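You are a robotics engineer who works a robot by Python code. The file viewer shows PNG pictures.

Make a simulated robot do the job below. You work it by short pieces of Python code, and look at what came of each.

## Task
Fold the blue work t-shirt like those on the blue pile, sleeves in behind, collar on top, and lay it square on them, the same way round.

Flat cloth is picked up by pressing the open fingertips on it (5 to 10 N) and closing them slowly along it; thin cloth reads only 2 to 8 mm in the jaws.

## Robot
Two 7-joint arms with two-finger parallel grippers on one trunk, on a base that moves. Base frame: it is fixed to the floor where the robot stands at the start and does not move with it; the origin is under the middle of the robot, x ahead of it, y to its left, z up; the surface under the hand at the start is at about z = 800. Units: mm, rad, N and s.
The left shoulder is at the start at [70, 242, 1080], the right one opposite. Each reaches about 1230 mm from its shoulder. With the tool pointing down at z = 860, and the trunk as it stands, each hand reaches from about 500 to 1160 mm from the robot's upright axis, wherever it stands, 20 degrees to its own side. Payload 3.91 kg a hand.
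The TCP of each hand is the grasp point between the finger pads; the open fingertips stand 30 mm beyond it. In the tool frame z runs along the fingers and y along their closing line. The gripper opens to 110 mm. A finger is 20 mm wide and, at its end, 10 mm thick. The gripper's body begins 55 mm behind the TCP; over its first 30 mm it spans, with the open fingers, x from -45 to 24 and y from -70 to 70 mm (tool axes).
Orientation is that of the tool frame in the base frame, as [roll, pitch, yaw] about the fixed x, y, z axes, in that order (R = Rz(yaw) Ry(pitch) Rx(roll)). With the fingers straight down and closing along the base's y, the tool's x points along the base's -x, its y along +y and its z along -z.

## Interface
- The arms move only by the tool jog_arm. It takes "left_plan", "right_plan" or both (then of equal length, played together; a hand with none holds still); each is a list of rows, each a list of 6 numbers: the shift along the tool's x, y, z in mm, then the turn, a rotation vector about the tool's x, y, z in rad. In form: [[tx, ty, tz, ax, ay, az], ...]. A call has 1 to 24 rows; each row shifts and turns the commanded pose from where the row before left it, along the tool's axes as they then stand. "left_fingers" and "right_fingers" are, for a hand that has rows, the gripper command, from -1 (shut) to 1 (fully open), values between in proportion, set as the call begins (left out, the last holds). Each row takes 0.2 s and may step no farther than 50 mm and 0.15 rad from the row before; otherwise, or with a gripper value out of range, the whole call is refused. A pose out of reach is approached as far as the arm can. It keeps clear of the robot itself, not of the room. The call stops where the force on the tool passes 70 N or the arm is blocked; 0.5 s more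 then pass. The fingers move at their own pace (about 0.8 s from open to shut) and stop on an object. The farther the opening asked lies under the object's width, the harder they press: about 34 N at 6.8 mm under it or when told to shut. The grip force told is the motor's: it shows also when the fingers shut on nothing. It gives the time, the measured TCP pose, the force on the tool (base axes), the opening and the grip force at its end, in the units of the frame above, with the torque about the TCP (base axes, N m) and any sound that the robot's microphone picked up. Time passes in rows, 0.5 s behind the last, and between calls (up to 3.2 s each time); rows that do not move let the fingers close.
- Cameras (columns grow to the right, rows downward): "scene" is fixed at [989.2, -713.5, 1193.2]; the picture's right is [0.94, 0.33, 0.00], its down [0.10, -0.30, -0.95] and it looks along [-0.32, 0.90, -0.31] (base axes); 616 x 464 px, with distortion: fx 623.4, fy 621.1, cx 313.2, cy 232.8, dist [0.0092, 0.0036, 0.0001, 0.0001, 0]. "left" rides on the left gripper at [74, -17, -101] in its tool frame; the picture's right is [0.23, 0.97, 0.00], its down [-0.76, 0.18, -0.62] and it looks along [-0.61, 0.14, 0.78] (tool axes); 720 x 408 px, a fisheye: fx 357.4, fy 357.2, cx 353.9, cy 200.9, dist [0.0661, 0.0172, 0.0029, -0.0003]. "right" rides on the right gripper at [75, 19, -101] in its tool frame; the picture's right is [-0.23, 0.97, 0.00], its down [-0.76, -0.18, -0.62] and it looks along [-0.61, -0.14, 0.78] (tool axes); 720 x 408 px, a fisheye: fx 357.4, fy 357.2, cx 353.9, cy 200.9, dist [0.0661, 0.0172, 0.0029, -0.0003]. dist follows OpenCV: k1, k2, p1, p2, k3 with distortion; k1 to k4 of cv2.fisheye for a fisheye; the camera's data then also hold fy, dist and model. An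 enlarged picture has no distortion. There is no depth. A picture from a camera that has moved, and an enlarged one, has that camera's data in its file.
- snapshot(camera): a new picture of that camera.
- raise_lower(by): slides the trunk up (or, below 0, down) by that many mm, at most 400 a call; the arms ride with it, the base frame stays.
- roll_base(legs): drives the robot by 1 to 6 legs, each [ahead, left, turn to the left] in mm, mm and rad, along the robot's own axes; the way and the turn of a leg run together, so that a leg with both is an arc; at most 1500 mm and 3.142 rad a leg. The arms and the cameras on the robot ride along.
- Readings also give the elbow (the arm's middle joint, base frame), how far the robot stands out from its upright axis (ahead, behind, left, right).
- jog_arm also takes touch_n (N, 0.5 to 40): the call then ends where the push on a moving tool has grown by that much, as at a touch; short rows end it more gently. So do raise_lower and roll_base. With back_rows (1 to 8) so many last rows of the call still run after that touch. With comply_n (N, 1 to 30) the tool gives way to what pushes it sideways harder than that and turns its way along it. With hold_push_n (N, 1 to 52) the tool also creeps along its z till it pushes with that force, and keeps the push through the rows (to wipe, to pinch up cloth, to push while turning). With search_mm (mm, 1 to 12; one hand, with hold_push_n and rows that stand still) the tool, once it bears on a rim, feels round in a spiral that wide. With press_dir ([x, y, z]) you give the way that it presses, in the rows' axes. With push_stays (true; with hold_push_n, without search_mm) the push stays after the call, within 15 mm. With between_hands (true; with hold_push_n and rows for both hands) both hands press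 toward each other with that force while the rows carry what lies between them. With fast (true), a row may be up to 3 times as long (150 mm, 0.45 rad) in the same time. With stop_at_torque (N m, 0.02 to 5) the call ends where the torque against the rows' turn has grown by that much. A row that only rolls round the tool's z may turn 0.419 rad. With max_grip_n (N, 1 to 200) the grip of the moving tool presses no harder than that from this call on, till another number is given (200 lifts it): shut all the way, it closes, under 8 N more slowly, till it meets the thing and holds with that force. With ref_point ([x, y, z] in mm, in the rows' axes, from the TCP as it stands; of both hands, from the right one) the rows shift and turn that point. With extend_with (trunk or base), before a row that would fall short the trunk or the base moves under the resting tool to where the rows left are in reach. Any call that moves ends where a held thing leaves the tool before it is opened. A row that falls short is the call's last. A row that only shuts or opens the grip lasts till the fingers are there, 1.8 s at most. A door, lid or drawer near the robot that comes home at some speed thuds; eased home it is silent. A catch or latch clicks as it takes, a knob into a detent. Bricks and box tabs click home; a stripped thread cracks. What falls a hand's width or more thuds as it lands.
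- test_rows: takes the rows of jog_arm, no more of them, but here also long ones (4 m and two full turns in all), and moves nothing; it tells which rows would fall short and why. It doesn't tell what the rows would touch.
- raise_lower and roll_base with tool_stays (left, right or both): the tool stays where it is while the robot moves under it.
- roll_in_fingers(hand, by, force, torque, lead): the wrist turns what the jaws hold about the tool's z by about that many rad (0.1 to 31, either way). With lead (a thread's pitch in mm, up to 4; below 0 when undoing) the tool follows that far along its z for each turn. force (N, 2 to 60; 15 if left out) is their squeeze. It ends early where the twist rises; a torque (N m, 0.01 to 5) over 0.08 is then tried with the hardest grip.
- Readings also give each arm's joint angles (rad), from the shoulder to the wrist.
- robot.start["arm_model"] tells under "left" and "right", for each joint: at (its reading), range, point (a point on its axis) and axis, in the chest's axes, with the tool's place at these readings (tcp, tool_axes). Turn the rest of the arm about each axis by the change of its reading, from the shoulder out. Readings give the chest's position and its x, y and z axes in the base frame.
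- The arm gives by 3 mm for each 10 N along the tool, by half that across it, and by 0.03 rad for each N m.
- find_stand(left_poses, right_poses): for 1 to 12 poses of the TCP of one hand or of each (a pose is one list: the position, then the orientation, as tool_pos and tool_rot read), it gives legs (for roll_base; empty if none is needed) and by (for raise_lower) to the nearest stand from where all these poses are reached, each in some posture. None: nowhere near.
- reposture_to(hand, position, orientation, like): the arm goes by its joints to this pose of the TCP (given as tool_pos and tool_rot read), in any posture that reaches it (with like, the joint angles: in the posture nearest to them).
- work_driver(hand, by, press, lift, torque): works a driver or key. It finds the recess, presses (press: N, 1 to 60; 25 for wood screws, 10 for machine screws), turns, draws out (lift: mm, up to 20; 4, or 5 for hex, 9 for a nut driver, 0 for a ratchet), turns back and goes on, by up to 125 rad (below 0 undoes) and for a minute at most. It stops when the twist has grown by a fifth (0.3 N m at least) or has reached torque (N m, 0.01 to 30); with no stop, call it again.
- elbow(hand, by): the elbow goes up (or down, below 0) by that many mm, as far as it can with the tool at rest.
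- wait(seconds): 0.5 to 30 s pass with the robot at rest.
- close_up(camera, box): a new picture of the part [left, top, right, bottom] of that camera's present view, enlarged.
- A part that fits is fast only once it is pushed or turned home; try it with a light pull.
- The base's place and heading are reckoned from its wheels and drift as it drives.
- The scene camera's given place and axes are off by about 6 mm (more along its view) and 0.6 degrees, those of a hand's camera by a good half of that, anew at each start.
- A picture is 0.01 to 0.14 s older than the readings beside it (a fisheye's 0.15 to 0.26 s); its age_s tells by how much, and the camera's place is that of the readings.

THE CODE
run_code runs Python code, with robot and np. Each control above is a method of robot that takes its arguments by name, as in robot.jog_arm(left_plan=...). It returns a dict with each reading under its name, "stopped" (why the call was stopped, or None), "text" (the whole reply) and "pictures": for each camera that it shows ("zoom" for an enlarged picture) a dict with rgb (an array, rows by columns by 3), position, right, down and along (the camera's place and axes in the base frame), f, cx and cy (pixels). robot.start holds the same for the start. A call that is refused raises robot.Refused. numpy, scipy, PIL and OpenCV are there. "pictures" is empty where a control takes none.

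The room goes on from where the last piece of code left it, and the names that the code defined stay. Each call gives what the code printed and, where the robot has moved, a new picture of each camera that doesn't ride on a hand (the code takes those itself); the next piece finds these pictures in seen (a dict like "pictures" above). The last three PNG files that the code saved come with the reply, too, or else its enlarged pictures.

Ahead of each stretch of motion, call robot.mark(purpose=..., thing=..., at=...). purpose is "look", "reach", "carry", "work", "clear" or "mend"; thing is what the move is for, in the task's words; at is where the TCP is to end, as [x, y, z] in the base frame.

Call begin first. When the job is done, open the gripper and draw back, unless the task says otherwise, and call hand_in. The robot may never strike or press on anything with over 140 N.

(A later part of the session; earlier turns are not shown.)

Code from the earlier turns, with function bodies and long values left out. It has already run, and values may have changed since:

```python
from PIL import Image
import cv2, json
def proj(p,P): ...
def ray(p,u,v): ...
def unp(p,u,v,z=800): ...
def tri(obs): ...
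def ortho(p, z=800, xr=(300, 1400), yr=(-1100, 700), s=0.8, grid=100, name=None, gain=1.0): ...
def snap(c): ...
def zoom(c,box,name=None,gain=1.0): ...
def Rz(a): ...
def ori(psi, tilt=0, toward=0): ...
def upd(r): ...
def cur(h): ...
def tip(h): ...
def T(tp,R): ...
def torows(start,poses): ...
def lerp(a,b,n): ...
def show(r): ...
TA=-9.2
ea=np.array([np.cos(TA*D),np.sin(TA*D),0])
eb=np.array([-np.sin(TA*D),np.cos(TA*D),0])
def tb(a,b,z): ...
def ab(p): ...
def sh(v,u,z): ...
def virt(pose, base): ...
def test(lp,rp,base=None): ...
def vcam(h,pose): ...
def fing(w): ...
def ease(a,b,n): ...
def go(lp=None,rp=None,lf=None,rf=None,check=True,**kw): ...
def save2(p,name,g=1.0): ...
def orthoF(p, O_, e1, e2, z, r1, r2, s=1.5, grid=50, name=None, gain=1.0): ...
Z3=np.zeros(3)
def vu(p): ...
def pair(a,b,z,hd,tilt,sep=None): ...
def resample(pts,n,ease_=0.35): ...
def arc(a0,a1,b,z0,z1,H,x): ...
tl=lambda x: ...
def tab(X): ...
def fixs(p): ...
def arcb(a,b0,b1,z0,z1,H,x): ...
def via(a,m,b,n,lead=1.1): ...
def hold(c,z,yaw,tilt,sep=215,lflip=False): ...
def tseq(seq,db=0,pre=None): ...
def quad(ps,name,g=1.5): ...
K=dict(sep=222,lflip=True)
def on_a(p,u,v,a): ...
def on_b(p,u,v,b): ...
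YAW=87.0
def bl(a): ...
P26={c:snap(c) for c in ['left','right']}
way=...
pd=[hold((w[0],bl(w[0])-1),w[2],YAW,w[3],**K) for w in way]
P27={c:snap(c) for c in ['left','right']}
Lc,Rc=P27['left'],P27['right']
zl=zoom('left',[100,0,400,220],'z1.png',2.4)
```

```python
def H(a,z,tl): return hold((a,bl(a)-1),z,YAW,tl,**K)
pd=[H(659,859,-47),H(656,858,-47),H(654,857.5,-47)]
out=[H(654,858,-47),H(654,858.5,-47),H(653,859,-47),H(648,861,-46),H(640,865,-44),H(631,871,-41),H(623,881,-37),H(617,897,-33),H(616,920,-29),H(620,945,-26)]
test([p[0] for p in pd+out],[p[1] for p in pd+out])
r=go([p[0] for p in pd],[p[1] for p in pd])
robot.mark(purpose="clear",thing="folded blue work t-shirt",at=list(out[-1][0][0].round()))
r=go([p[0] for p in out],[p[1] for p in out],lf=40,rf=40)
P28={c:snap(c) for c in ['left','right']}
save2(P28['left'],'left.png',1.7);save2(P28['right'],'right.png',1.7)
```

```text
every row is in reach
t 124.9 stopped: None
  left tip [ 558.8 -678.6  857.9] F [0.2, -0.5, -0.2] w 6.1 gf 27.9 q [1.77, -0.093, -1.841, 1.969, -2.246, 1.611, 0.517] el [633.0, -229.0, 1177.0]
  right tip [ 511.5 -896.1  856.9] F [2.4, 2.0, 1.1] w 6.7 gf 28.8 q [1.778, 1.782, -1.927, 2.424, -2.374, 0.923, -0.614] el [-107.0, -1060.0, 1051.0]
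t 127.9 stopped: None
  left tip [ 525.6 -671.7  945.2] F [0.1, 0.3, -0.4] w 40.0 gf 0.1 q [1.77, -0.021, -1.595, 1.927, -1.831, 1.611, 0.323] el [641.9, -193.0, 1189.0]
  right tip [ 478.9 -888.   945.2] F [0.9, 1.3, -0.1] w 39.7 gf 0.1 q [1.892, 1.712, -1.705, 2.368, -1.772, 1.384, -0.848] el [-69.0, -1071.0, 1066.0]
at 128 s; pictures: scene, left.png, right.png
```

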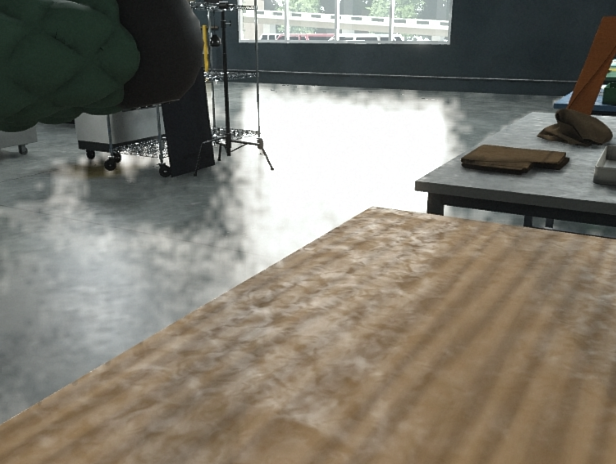

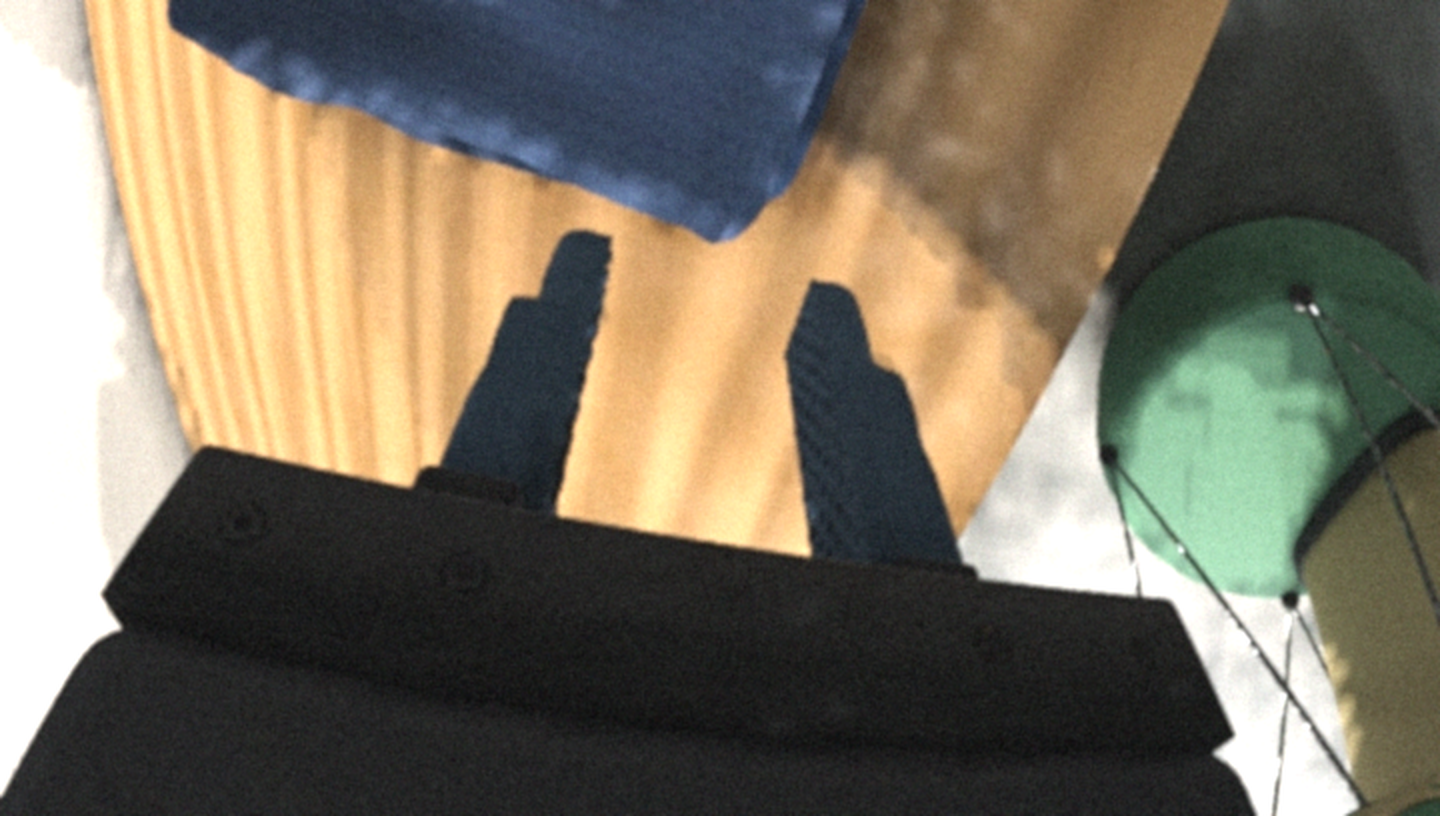

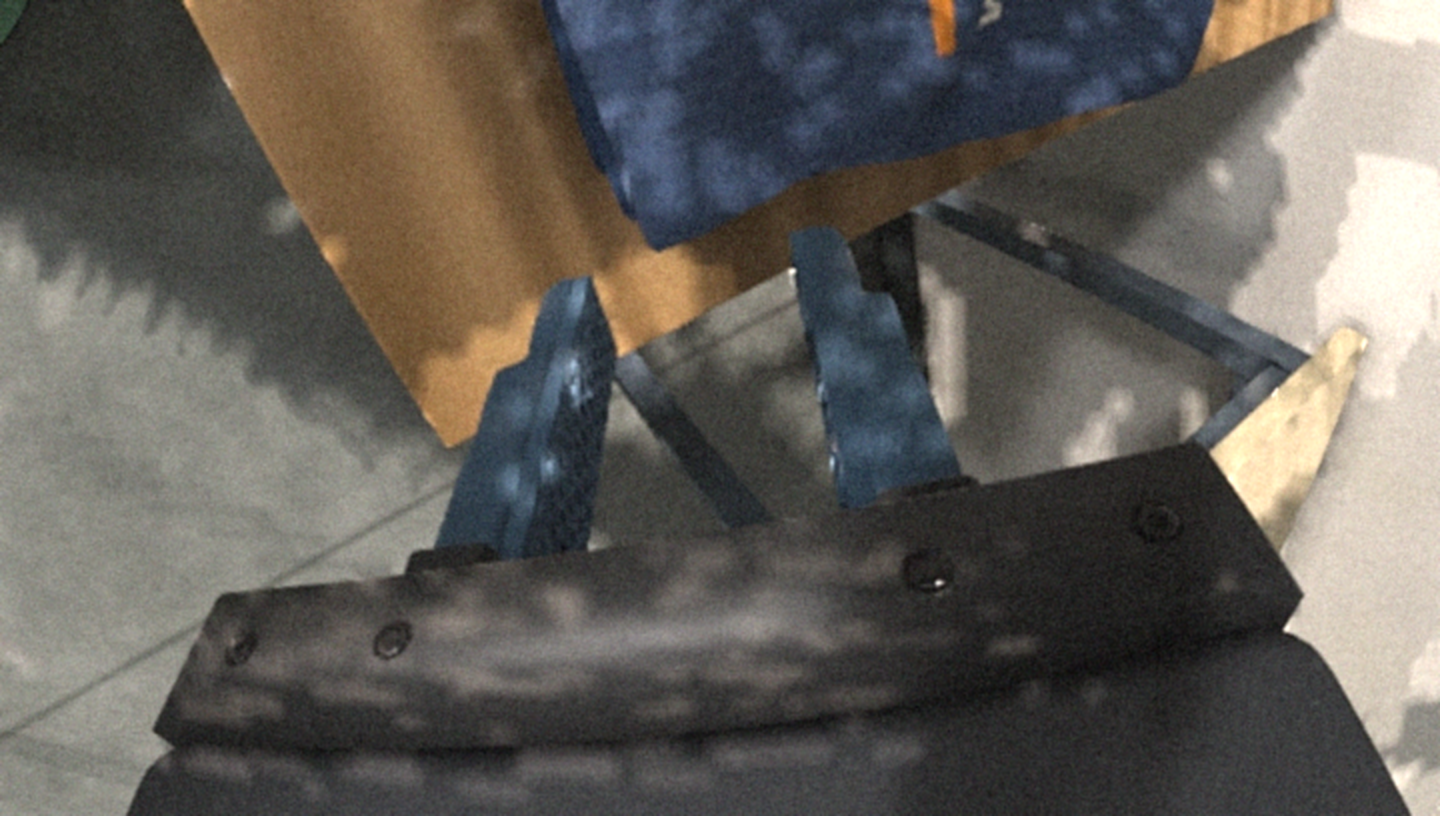

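```python
gl=(tb(720,-70,1100),ori(TA+70)); gr=(tb(790,-440,1090),ori(TA-90,15,TA-90))
robot.mark(purpose="clear",thing="folded blue work t-shirt",at=list(gr[0].round()))
r=go(via(cur('left'),tb(640,-430,1110),gl,18),via(cur('right'),tb(640,-760,1120),gr,18),lf=110,rf=110)
P29={c:snap(c) for c in ['left','right']}
save2(P29['right'],'right.png',1.5)
uv=proj(P29['right'],np.array([tb(a,b,z) for a in (610,1020) for b in (-530,-870) for z in (800,880)]))
zq2=zoom('right',[max(0,uv[:,0].min()),max(0,uv[:,1].min()),uv[:,0].max(),uv[:,1].max()],'z1.png',1.8)
orthoF(zq2,Z3,ea,eb,862,(550,1100),(-950,-450),s=1.6,name='a.png',gain=1.8)
```

```text
t 132.7 stopped: None
  left tip [ 698.9 -184.6 1071. ] F [0.0, 0.1, -0.5] w 109.9 gf 0.1 q [1.81, 0.899, -1.417, 2.03, -1.293, 1.803, -0.747] el [538.0, 278.0, 1172.0]
  right tip [ 710.  -568.5 1060.5] F [0.7, 1.4, -0.4] w 109.6 gf 0.0 q [2.033, 0.668, -1.775, 1.847, -1.319, 1.796, -0.436] el [402.0, -908.0, 1272.0]
at 133 s; pictures: scene, right.png, z1.png, a.png
```

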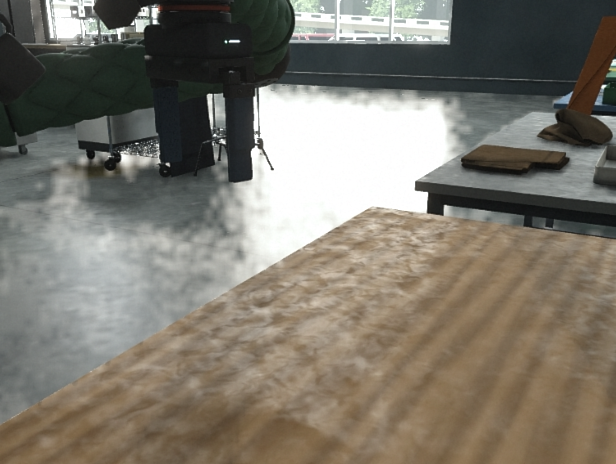

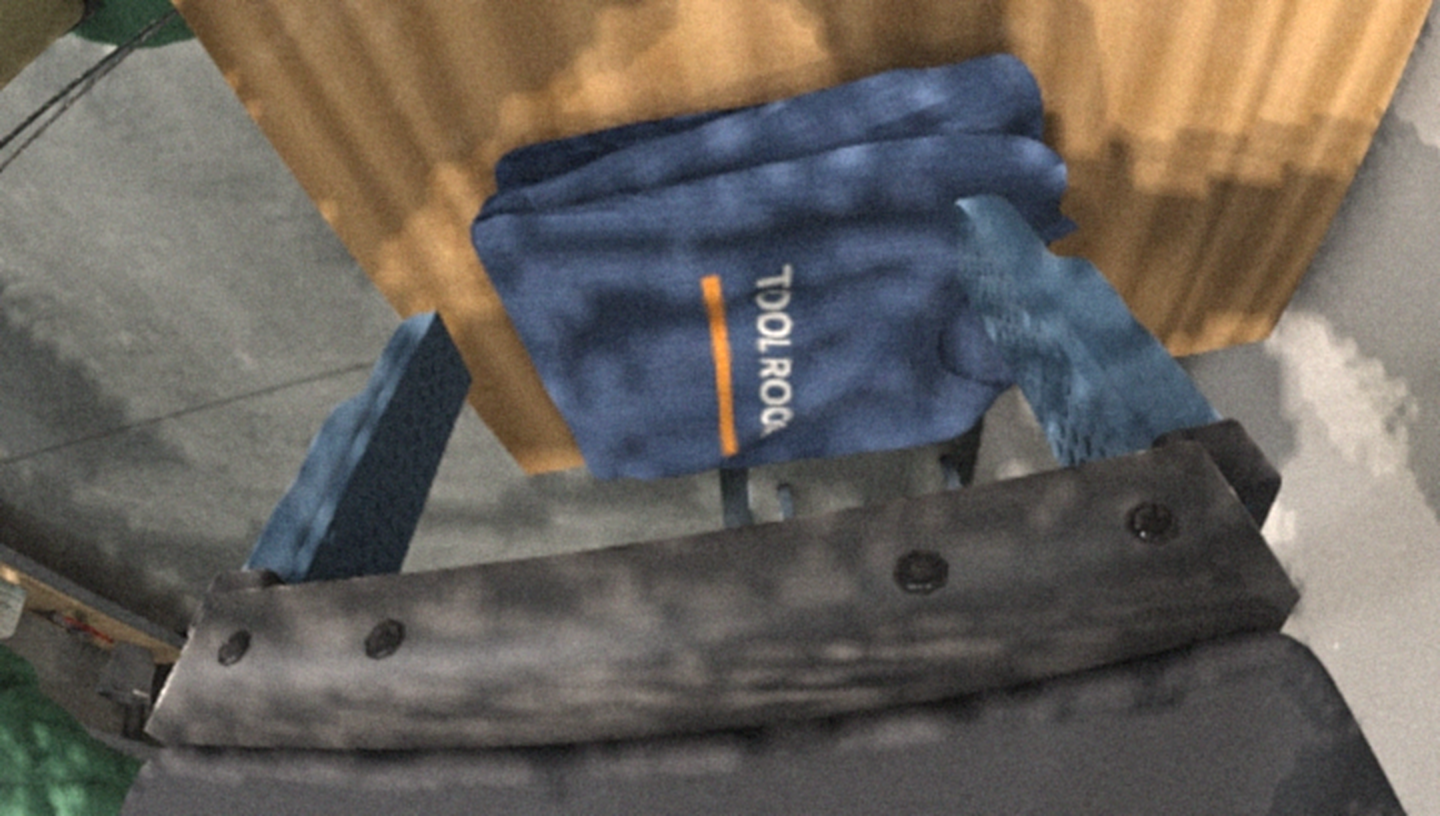

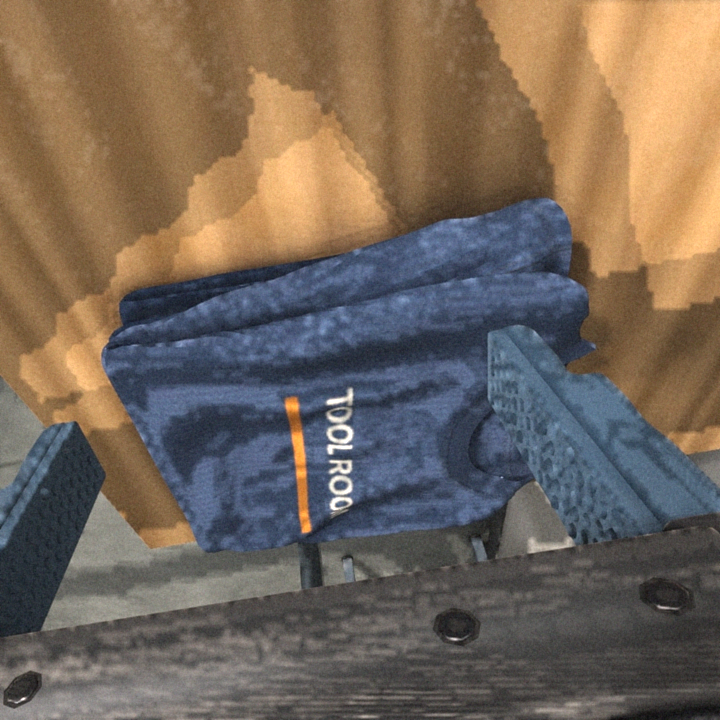

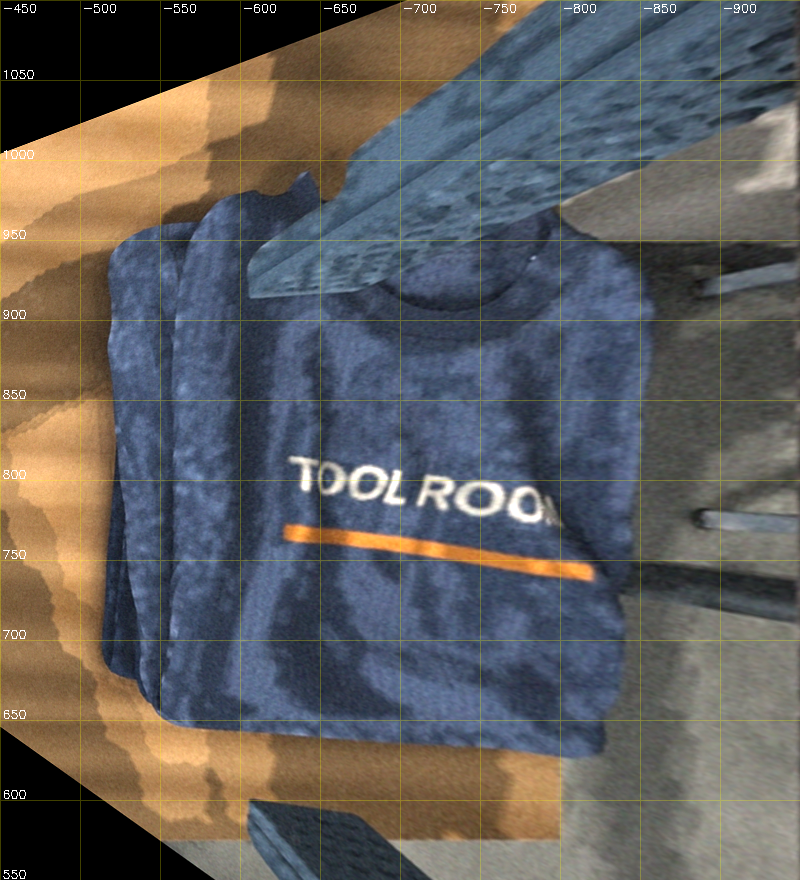

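```python
print('cam',tab(P29['right']['position']),tab(P28['left']['position']))
for z in (835,845,855,865,875):
    print(z,'P28 left sil',[tab(unp(P28['left'],u/2,v/2,z))[:2].round().tolist() for u,v in ((170,22),(275,92),(330,105),(440,145),(570,182),(715,240))])
for z in (830,840,850):
    print(z,'lower half',[tab(unp(zq2,u,v,z))[:2].round().tolist() for u,v in ((570,240),(545,199),(450,219),(345,254),(210,296),(120,330))])
for z in (860,870,880):
    print(z,'upper half',[tab(unp(zq2,u,v,z))[:2].round().tolist() for u,v in ((588,310),(545,273),(450,278),(345,305),(210,333),(105,350))])
for nm,o in dict(barL=[(zq2,291,397),(zl,345,150)],barR=[(zq2,306,532),(P28['right'],947/2,55/2)],nearR=[(zq2,205,550),(P28['right'],655/2,249/2)],nearL=[(zq2,103,355),(P28['left'],722/2,241/2)]).items():
    X,e=tri(o); print(nm,tab(X),e)
z3=zoom('right',[380,10,560,150],'z1.png',1.9)
z4=zoom('right',[220,30,420,160],'z2.png',1.9)
save2(P29['left'],'left.png',1.5)
```

```text
cam [ 811.4 -341.7 1168.5] [ 579.7 -649.4 1071.1]
835 P28 left sil [[1050.0, -568.0], [935.0, -542.0], [886.0, -543.0], [807.0, -540.0], [734.0, -543.0], [666.0, -540.0]]
845 P28 left sil [[1030.0, -572.0], [920.0, -546.0], [873.0, -548.0], [797.0, -545.0], [727.0, -547.0], [663.0, -544.0]]
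855 P28 left sil [[1010.0, -575.0], [905.0, -551.0], [860.0, -552.0], [788.0, -549.0], [721.0, -552.0], [659.0, -549.0]]
865 P28 left sil [[990.0, -579.0], [890.0, -555.0], [847.0, -557.0], [778.0, -554.0], [714.0, -556.0], [655.0, -554.0]]
875 P28 left sil [[970.0, -582.0], [875.0, -560.0], [834.0, -561.0], [768.0, -559.0], [708.0, -561.0], [652.0, -558.0]]
830 lower half [[974.0, -571.0], [953.0, -538.0], [894.0, -536.0], [826.0, -542.0], [730.0, -549.0], [657.0, -558.0]]
840 lower half [[969.0, -564.0], [949.0, -532.0], [892.0, -530.0], [826.0, -536.0], [732.0, -543.0], [662.0, -552.0]]
850 lower half [[964.0, -557.0], [945.0, -526.0], [890.0, -524.0], [825.0, -530.0], [734.0, -537.0], [666.0, -546.0]]
860 upper half [[982.0, -607.0], [948.0, -570.0], [888.0, -558.0], [820.0, -560.0], [728.0, -557.0], [654.0, -552.0]]
870 upper half [[976.0, -598.0], [943.0, -562.0], [885.0, -550.0], [820.0, -552.0], [730.0, -550.0], [659.0, -545.0]]
880 upper half [[971.0, -590.0], [939.0, -555.0], [883.0, -544.0], [819.0, -545.0], [733.0, -543.0], [664.0, -538.0]]
barL [ 769.7 -622.6  869.4] [array([1. , 1.6]), array([4.6, 5.6])]
barR [ 745.9 -793.5  879.4] [array([0.2, 0.3]), array([-0.4, -0.3])]
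nearR [ 629.6 -823.7  861.2] [array([0.8, 0.6]), array([-1.6, -0.5])]
nearL [ 652.9 -553.1  863.5] [array([1.1, 0.4]), array([0.7, 0.9])]
at 133 s; pictures: z1.png, z2.png, left.png
```

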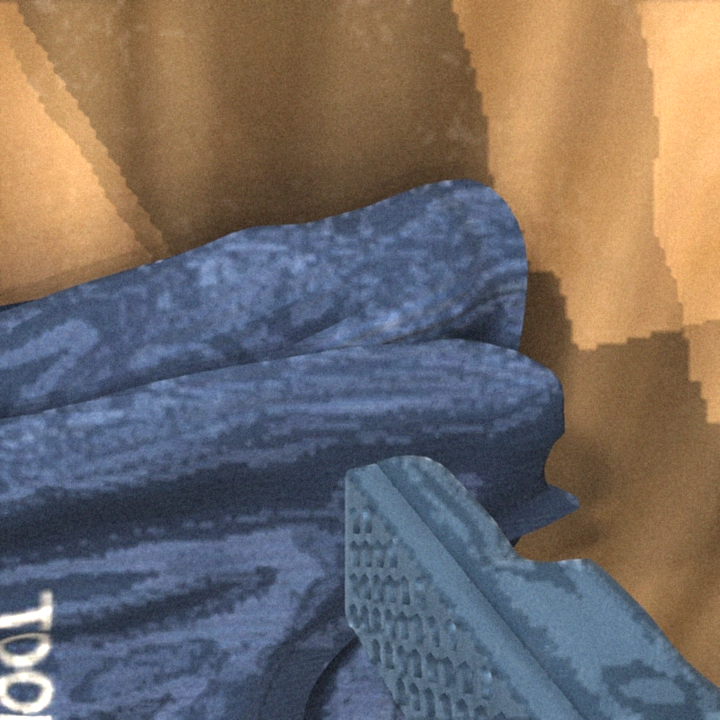

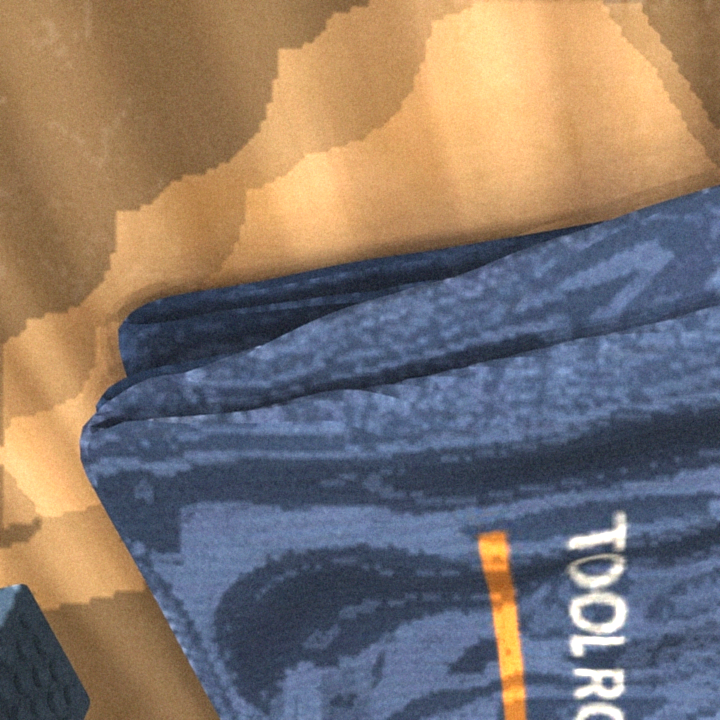

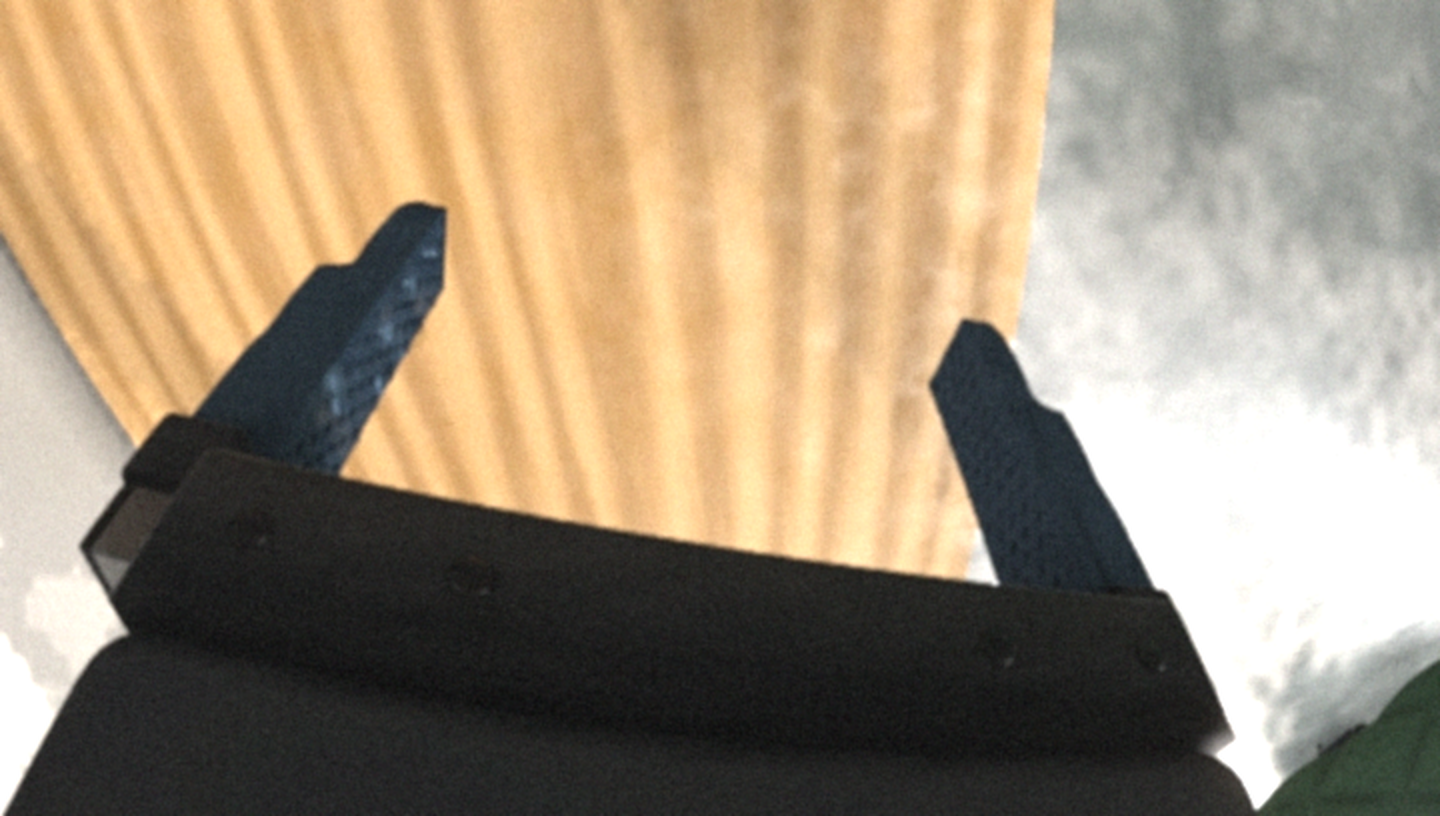

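```python
RT=ori(TA-93,35,TA-93)
g=T(tb(897,-490,832),RT)
rp=via(cur('right'),tb(890,-440,930),g,14)
push=[T(tb(897-0.052*(-490-b),b,z),RT) for b,z in ((-505,816),(-530,816),(-548,827),(-562,837),(-572,843))]
test(None,rp+push)
robot.mark(purpose="mend",thing="side fold of the blue work t-shirt",at=list(push[-1][0].round()))
r=go(None,rp,rf=60)
P30={'right':snap('right')}
save2(P30['right'],'right.png',1.7)
z5=zoom('right',[100,0,620,260],'z1.png',2.0)
```

```text
every row is in reach
t 136.0 stopped: None
  left tip [ 698.8 -184.4 1071.1] F [0.2, 0.3, -0.5] w 109.9 gf 0.1 q [1.812, 0.901, -1.417, 2.033, -1.293, 1.801, -0.745] el [538.0, 278.0, 1172.0]
  right tip [ 806.1 -627.6  832. ] F [0.7, 2.0, -1.5] w 59.7 gf 0.0 q [1.857, 0.476, -2.094, 1.611, -1.6, 1.721, -0.459] el [491.0, -834.0, 1201.0]
at 136 s; pictures: scene, right.png, z1.png
```

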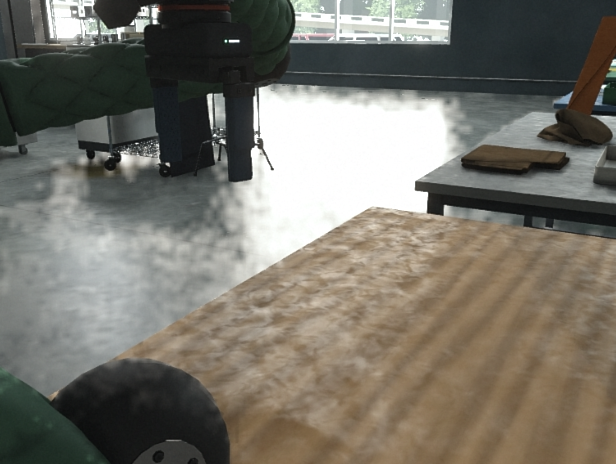

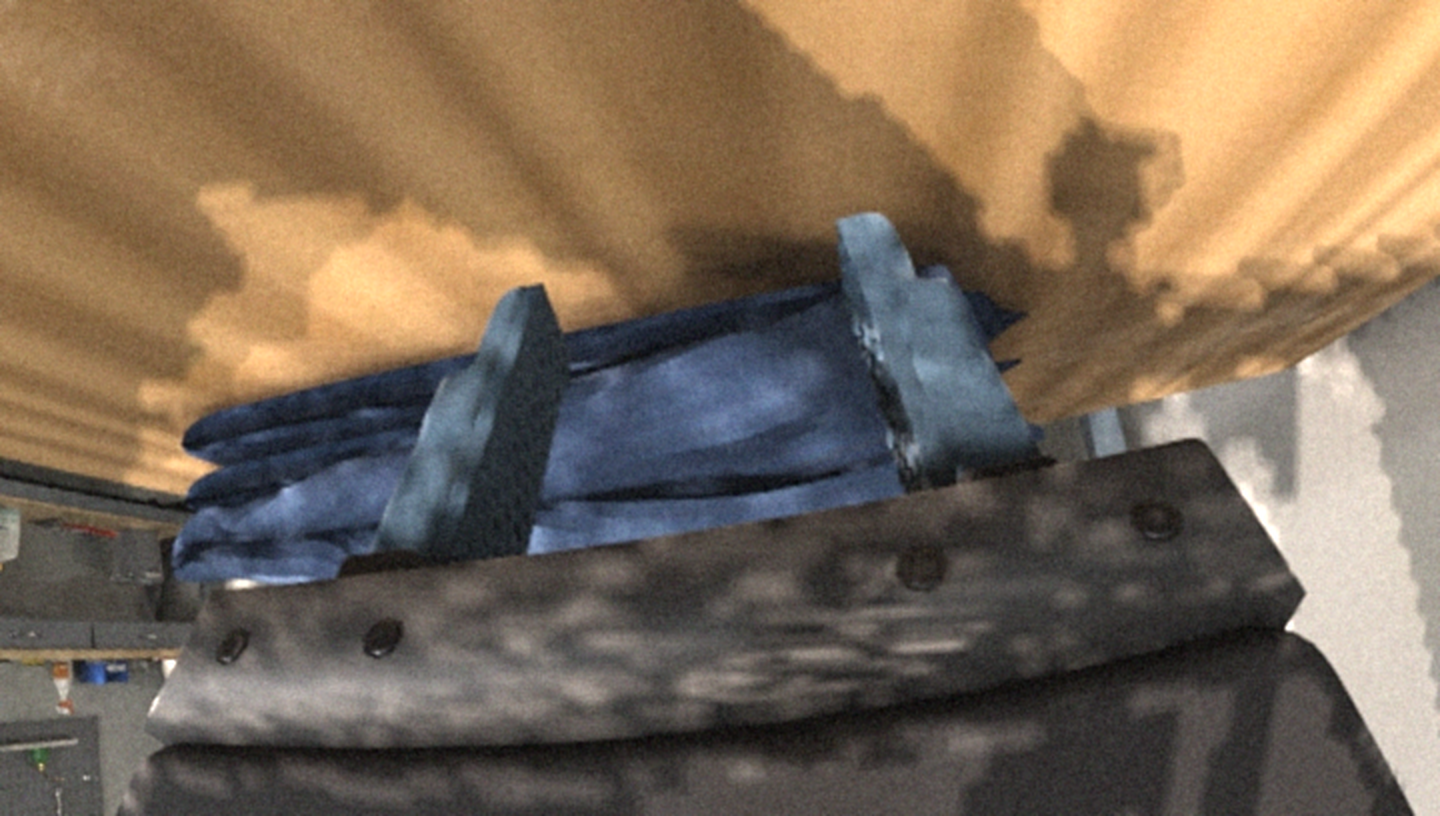

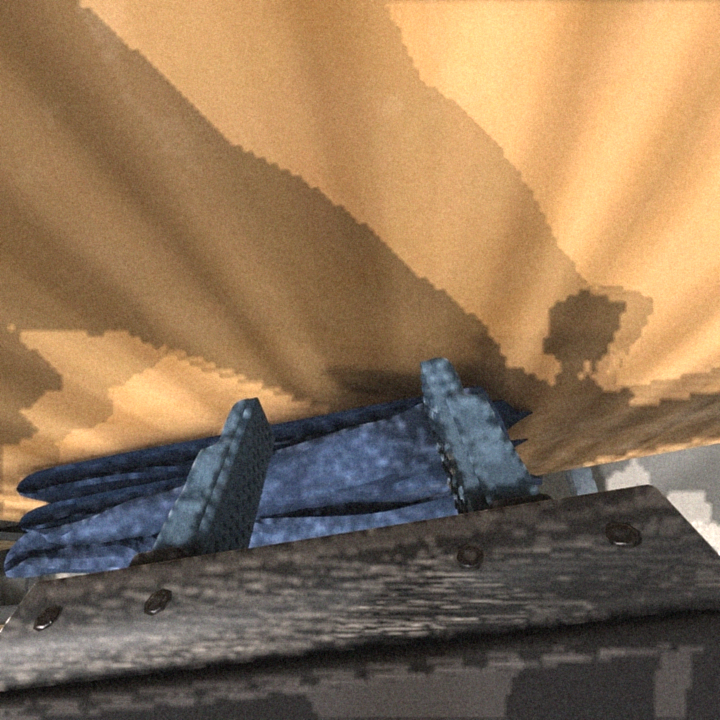

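```python
Rc=P30['right']
for nm,(u,v),bs in [('droop far',(840,298),(-535,-545,-555)),('droop mid',(700,342),(-535,-545,-555)),('droop near',(575,377),(-540,-550,-560)),('corner',(940,266),(-535,-545,-555)),('gap',(720,478),(-555,-565)),('gap top',(720,497),(-555,-565))]:
    print(nm,[tab(on_b(Rc,u/2,v/2,b)).tolist() for b in bs])
print('pile foot',[tab(unp(Rc,u/2,v/2,803)).tolist() for u,v in ((820,283),(600,325),(400,368),(200,418))])
print([ (tab(X),e) for X,e in [tri([(Rc,940/2,266/2),(z3,478,181)])]])
```

```text
droop far [[926.5, -535.0, 820.0], [926.7, -545.0, 815.7], [927.0, -555.0, 811.4]]
droop mid [[886.7, -535.0, 824.1], [884.7, -545.0, 820.0], [882.7, -555.0, 815.9]]
droop near [[847.1, -540.0, 824.4], [843.0, -550.0, 820.4], [838.9, -560.0, 816.4]]
corner [[955.0, -535.0, 816.7], [956.8, -545.0, 812.2], [958.6, -555.0, 807.7]]
gap [[883.0, -555.0, 858.5], [881.0, -565.0, 856.6]]
gap top [[882.2, -555.0, 864.0], [880.2, -565.0, 862.3]]
pile foot [[922.0, -559.6, 803.0], [851.2, -554.2, 803.0], [777.3, -548.9, 803.0], [676.3, -544.3, 803.0]]
[(array([ 959.9, -547.9,  812.2]), [array([4.9, 1.1]), array([-10.4,  -0.2])])]
at 136 s; pictures: none, as the robot has not moved
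```

```python
path=[(-505,819),(-520,811.5),(-533,812),(-543,818),(-551,827),(-558,834),(-565,839.5),(-571,842.5),(-576,844),(-577,844),(-570,843),(-556,842),(-535,843),(-510,855),(-490,880)]
r=go(None,[T(tb(903-0.052*(-490-b),b,z),RT) for b,z in path])
P31={'right':snap('right')}
save2(P31['right'],'right.png',1.7)
```

```text
t 139.6 stopped: None
  left tip [ 699.  -185.2 1071. ] F [0.1, -0.1, -0.2] w 109.9 gf 0.1 q [1.812, 0.899, -1.417, 2.032, -1.293, 1.801, -0.745] el [538.0, 277.0, 1172.0]
  right tip [ 813.2 -627.8  879.4] F [0.6, 1.7, -0.8] w 59.7 gf 0.1 q [1.908, 0.475, -2.082, 1.597, -1.564, 1.756, -0.496] el [485.0, -832.0, 1227.0]
at 140 s; pictures: scene, right.png
```

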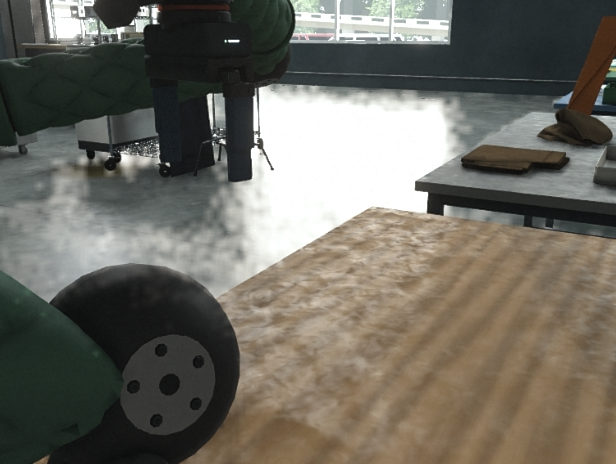

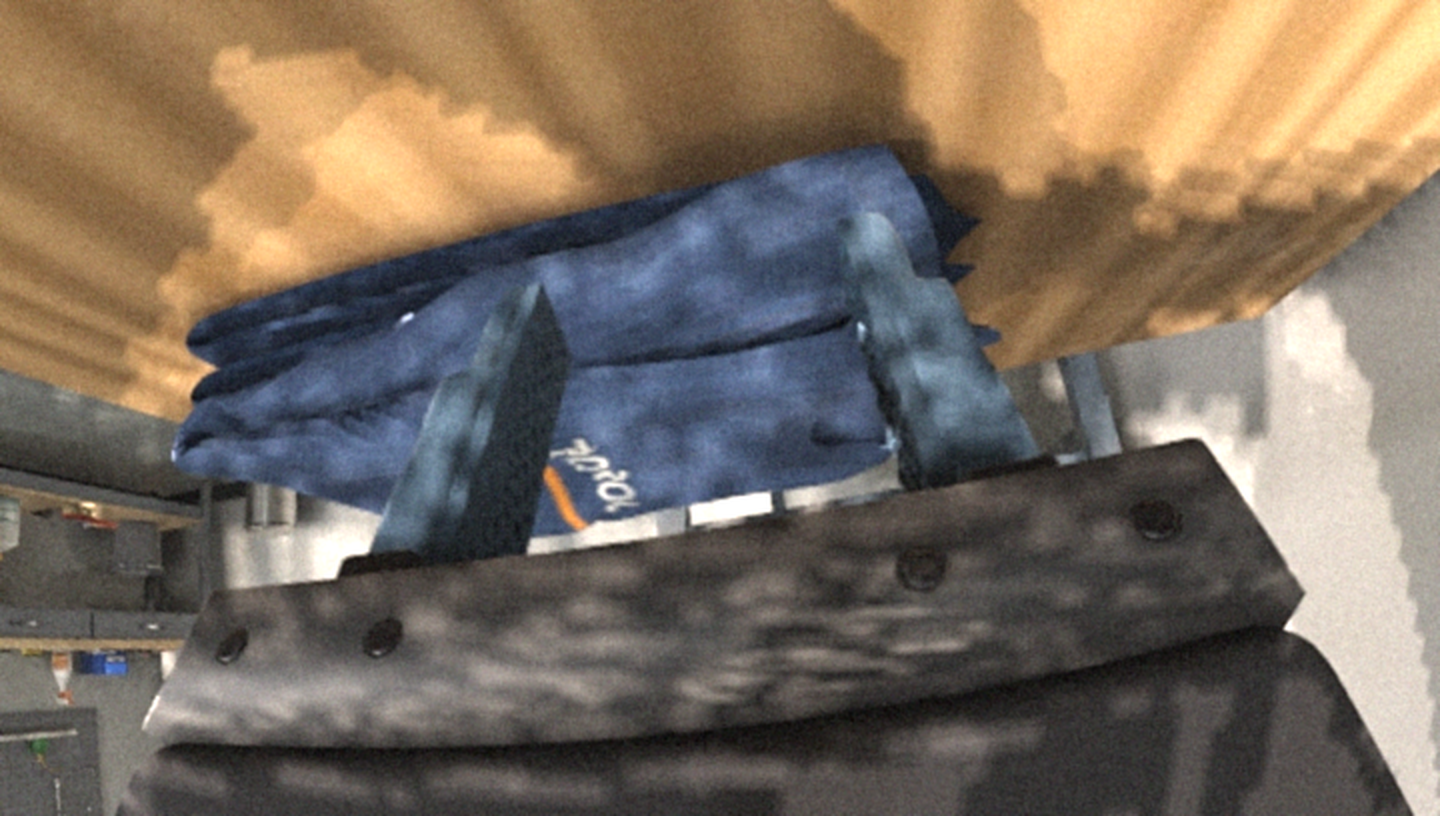

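```python
Rc=P31['right']
for nm,(u,v),bs in [('corner',(880,145),(-535,-545,-555)),('droop mid',(720,182),(-535,-545,-555)),('droop near',(560,252),(-540,-550,-560)),('gap',(720,350),(-555,-565)),('hem end top',(938,260),(-560,-570))]:
    print(nm,[tab(on_b(Rc,u/2,v/2,b)).tolist() for b in bs])
print('pile foot',[tab(unp(Rc,u/2,v/2,803)).tolist() for u,v in ((640,200),(400,256),(210,315))])
z6_=zoom('right',[300,50,520,250],'z1.png',2.2)
z7_=zoom('right',[80,90,300,260],'z2.png',2.2)
```

```text
corner [[955.4, -535.0, 821.3], [956.9, -545.0, 814.4], [958.3, -555.0, 807.5]]
droop mid [[906.5, -535.0, 821.5], [905.2, -545.0, 814.6], [903.9, -555.0, 807.8]]
droop near [[851.6, -540.0, 828.4], [847.4, -550.0, 822.1], [843.2, -560.0, 815.8]]
gap [[895.4, -555.0, 867.0], [893.7, -565.0, 863.1]]
hem end top [[966.7, -560.0, 850.3], [968.5, -570.0, 845.7]]
pile foot [[874.3, -560.5, 803.0], [780.4, -551.3, 803.0], [680.2, -545.4, 803.0]]
at 140 s; pictures: z1.png, z2.png
```

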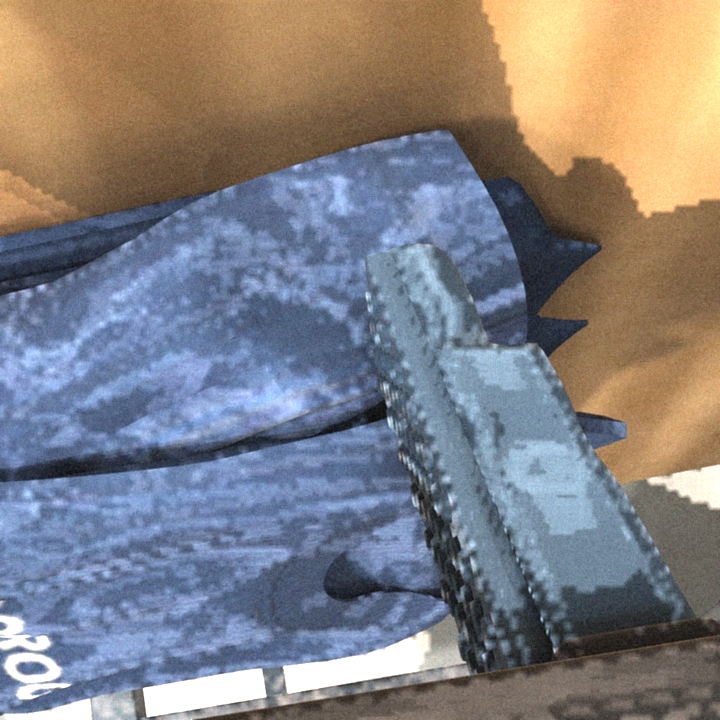

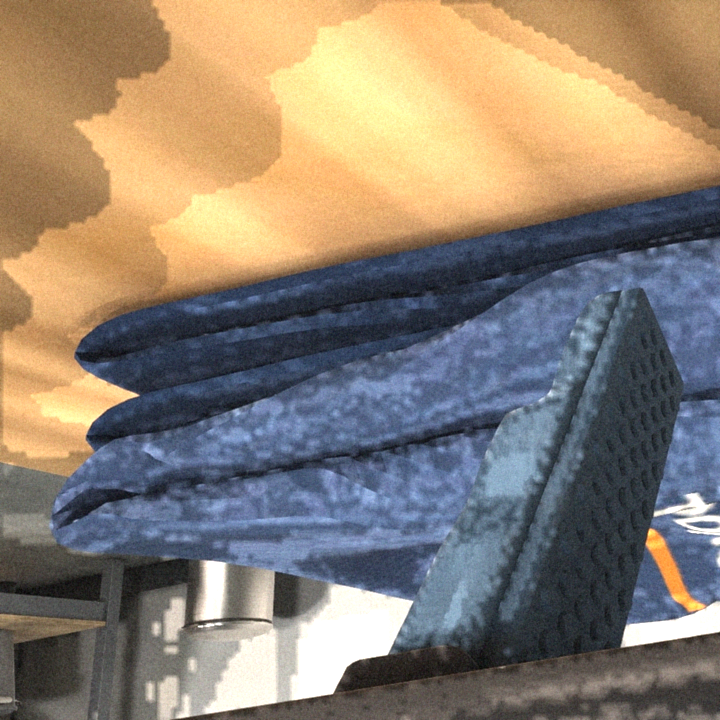

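```python
W=70
def low(a,b,z,R,w=W):
    # pose that puts the lower finger's lowest tip corner at (a,b,z)
    y=R[:,1]*np.sign(R[2,1]); return T(tb(a,b,z)+y*(w/2+9),R)
for psi in (TA-3,TA-183):
  for tl in (58,66):
    R=ori(psi,tl,TA-93)
    rp=[low(897,-495,875,R),low(895,-520,850,R),low(892,-585,842,R),low(890,-630,842,R),low(890,-625,852,R),low(895,-510,875,R)]
    print(psi,tl); test(None,rp)
```

```text
-12.2 58
every row is in reach
-12.2 66
every row is in reach
-192.2 58
every row is in reach
-192.2 66
every row is in reach
at 140 s; pictures: scene
```

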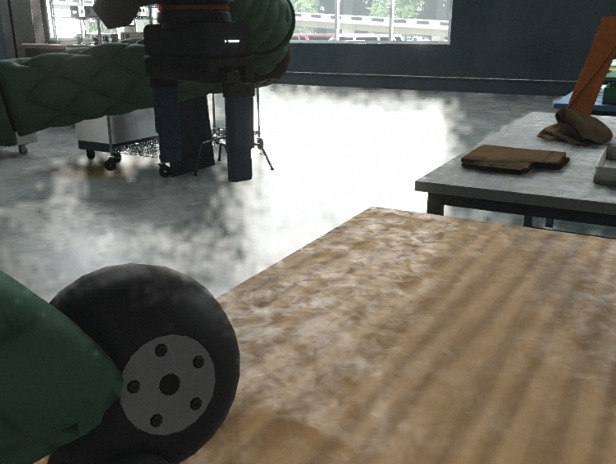

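```python
RF=ori(TA-3,66,TA-93)
g=low(902,-522,851,RF)
robot.mark(purpose="mend",thing="side fold of the blue work t-shirt",at=list(low(897,-630,842,RF)[0].round()))
rp=via(cur('right'),(cur('right')[0]+g[0])/2+[0,15,20],g,14)
r=go(None,rp,rf=70)
P32={'right':snap('right')}
Rc=P32['right']
im=np.clip(Rc['rgb']*1.8,0,255).astype(np.uint8); im=cv2.resize(im,None,fx=2,fy=2,interpolation=cv2.INTER_CUBIC)
for b,z in ((-548,846),(-570,843),(-585,841)):
    for a in (892,912):
        q=proj(Rc,tb(a,b,z))*2; cv2.circle(im,(int(q[0]),int(q[1])),3,(255,0,0),-1)
        q=proj(Rc,tb(a,b-4,z+9))*2; cv2.circle(im,(int(q[0]),int(q[1])),3,(0,255,0),-1)
Image.fromarray(im).save('right.png')
z8=zoom('right',[200,0,500,260],'z1.png',2.2)
```

```text
t 142.9 stopped: None
  left tip [ 699.  -184.5 1071. ] F [-0.2, -0.1, -0.3] w 109.9 gf 0.1 q [1.812, 0.899, -1.417, 2.033, -1.293, 1.801, -0.745] el [538.0, 277.0, 1172.0]
  right tip [ 803.4 -676.2  892.4] F [-0.3, 0.5, -0.9] w 69.6 gf 0.0 q [1.969, 0.305, -2.36, 1.559, -1.672, 1.991, -2.073] el [516.0, -755.0, 1258.0]
at 143 s; pictures: scene, right.png, z1.png
```

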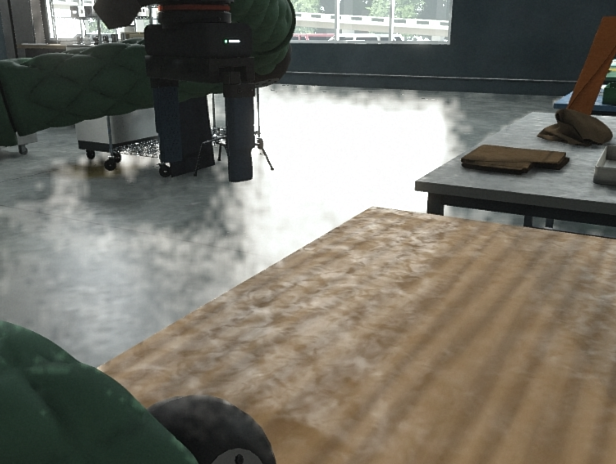

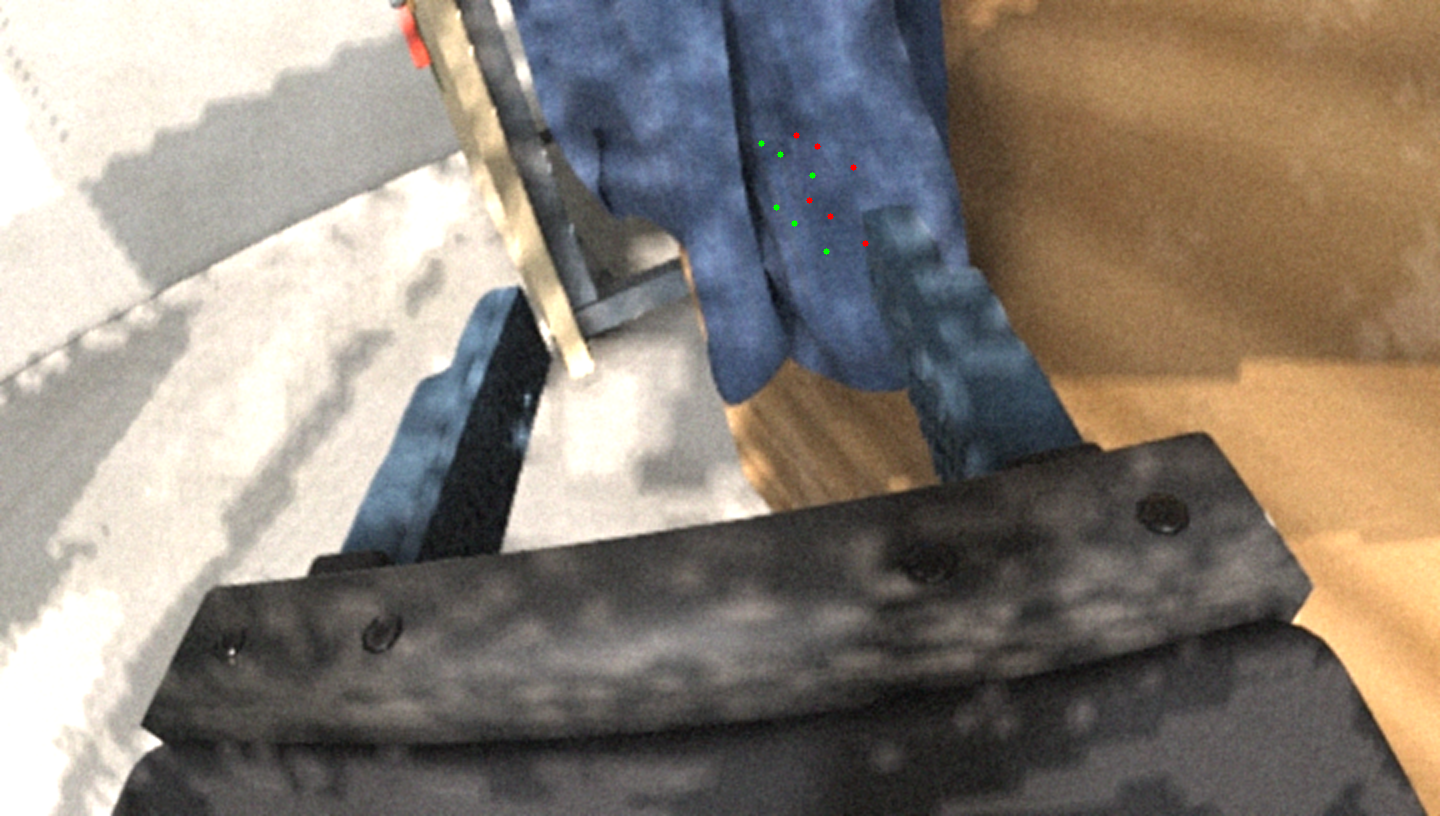

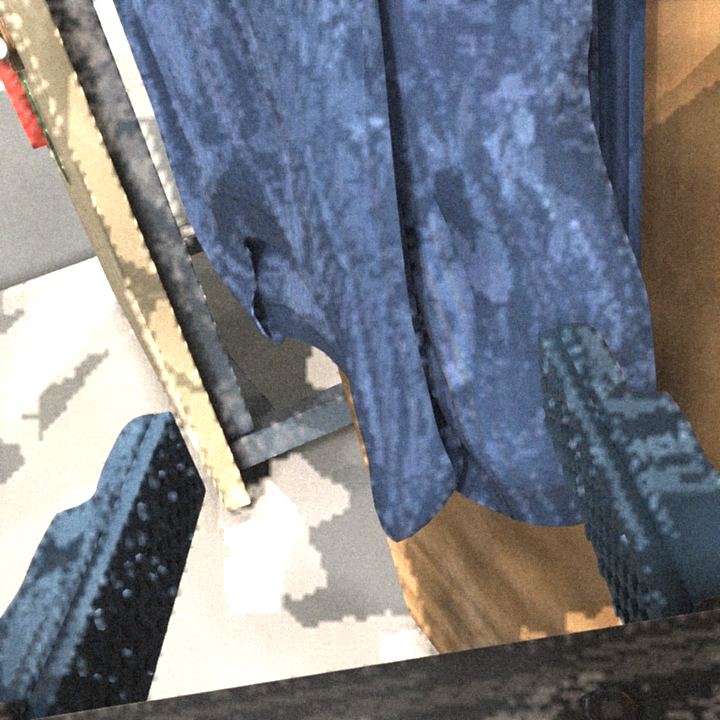

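```python
def LP(b,z): return low(902-0.052*(-522-b),b,z,RF)
path=[(-532,849.5),(-543,848),(-554,846.5),(-565,845),(-575,844),(-584,843),(-590,842.5)]
r=go(None,[LP(b,z) for b,z in path])
P33={'right':snap('right')}
save2(P33['right'],'right.png',1.7)
z8=zoom('right',[220,0,520,260],'z1.png',2.2)
```

```text
t 144.5 stopped: None
  left tip [ 698.6 -184.  1071.1] F [0.1, 0.1, 0.0] w 109.9 gf 0.0 q [1.81, 0.899, -1.417, 2.032, -1.293, 1.801, -0.745] el [538.0, 277.0, 1172.0]
  right tip [ 788.7 -742.1  884.1] F [0.1, 3.9, 4.1] w 69.3 gf 0.1 q [1.986, 0.401, -2.398, 1.602, -1.726, 1.939, -2.093] el [491.0, -802.0, 1260.0]
at 145 s; pictures: scene, right.png, z1.png
```

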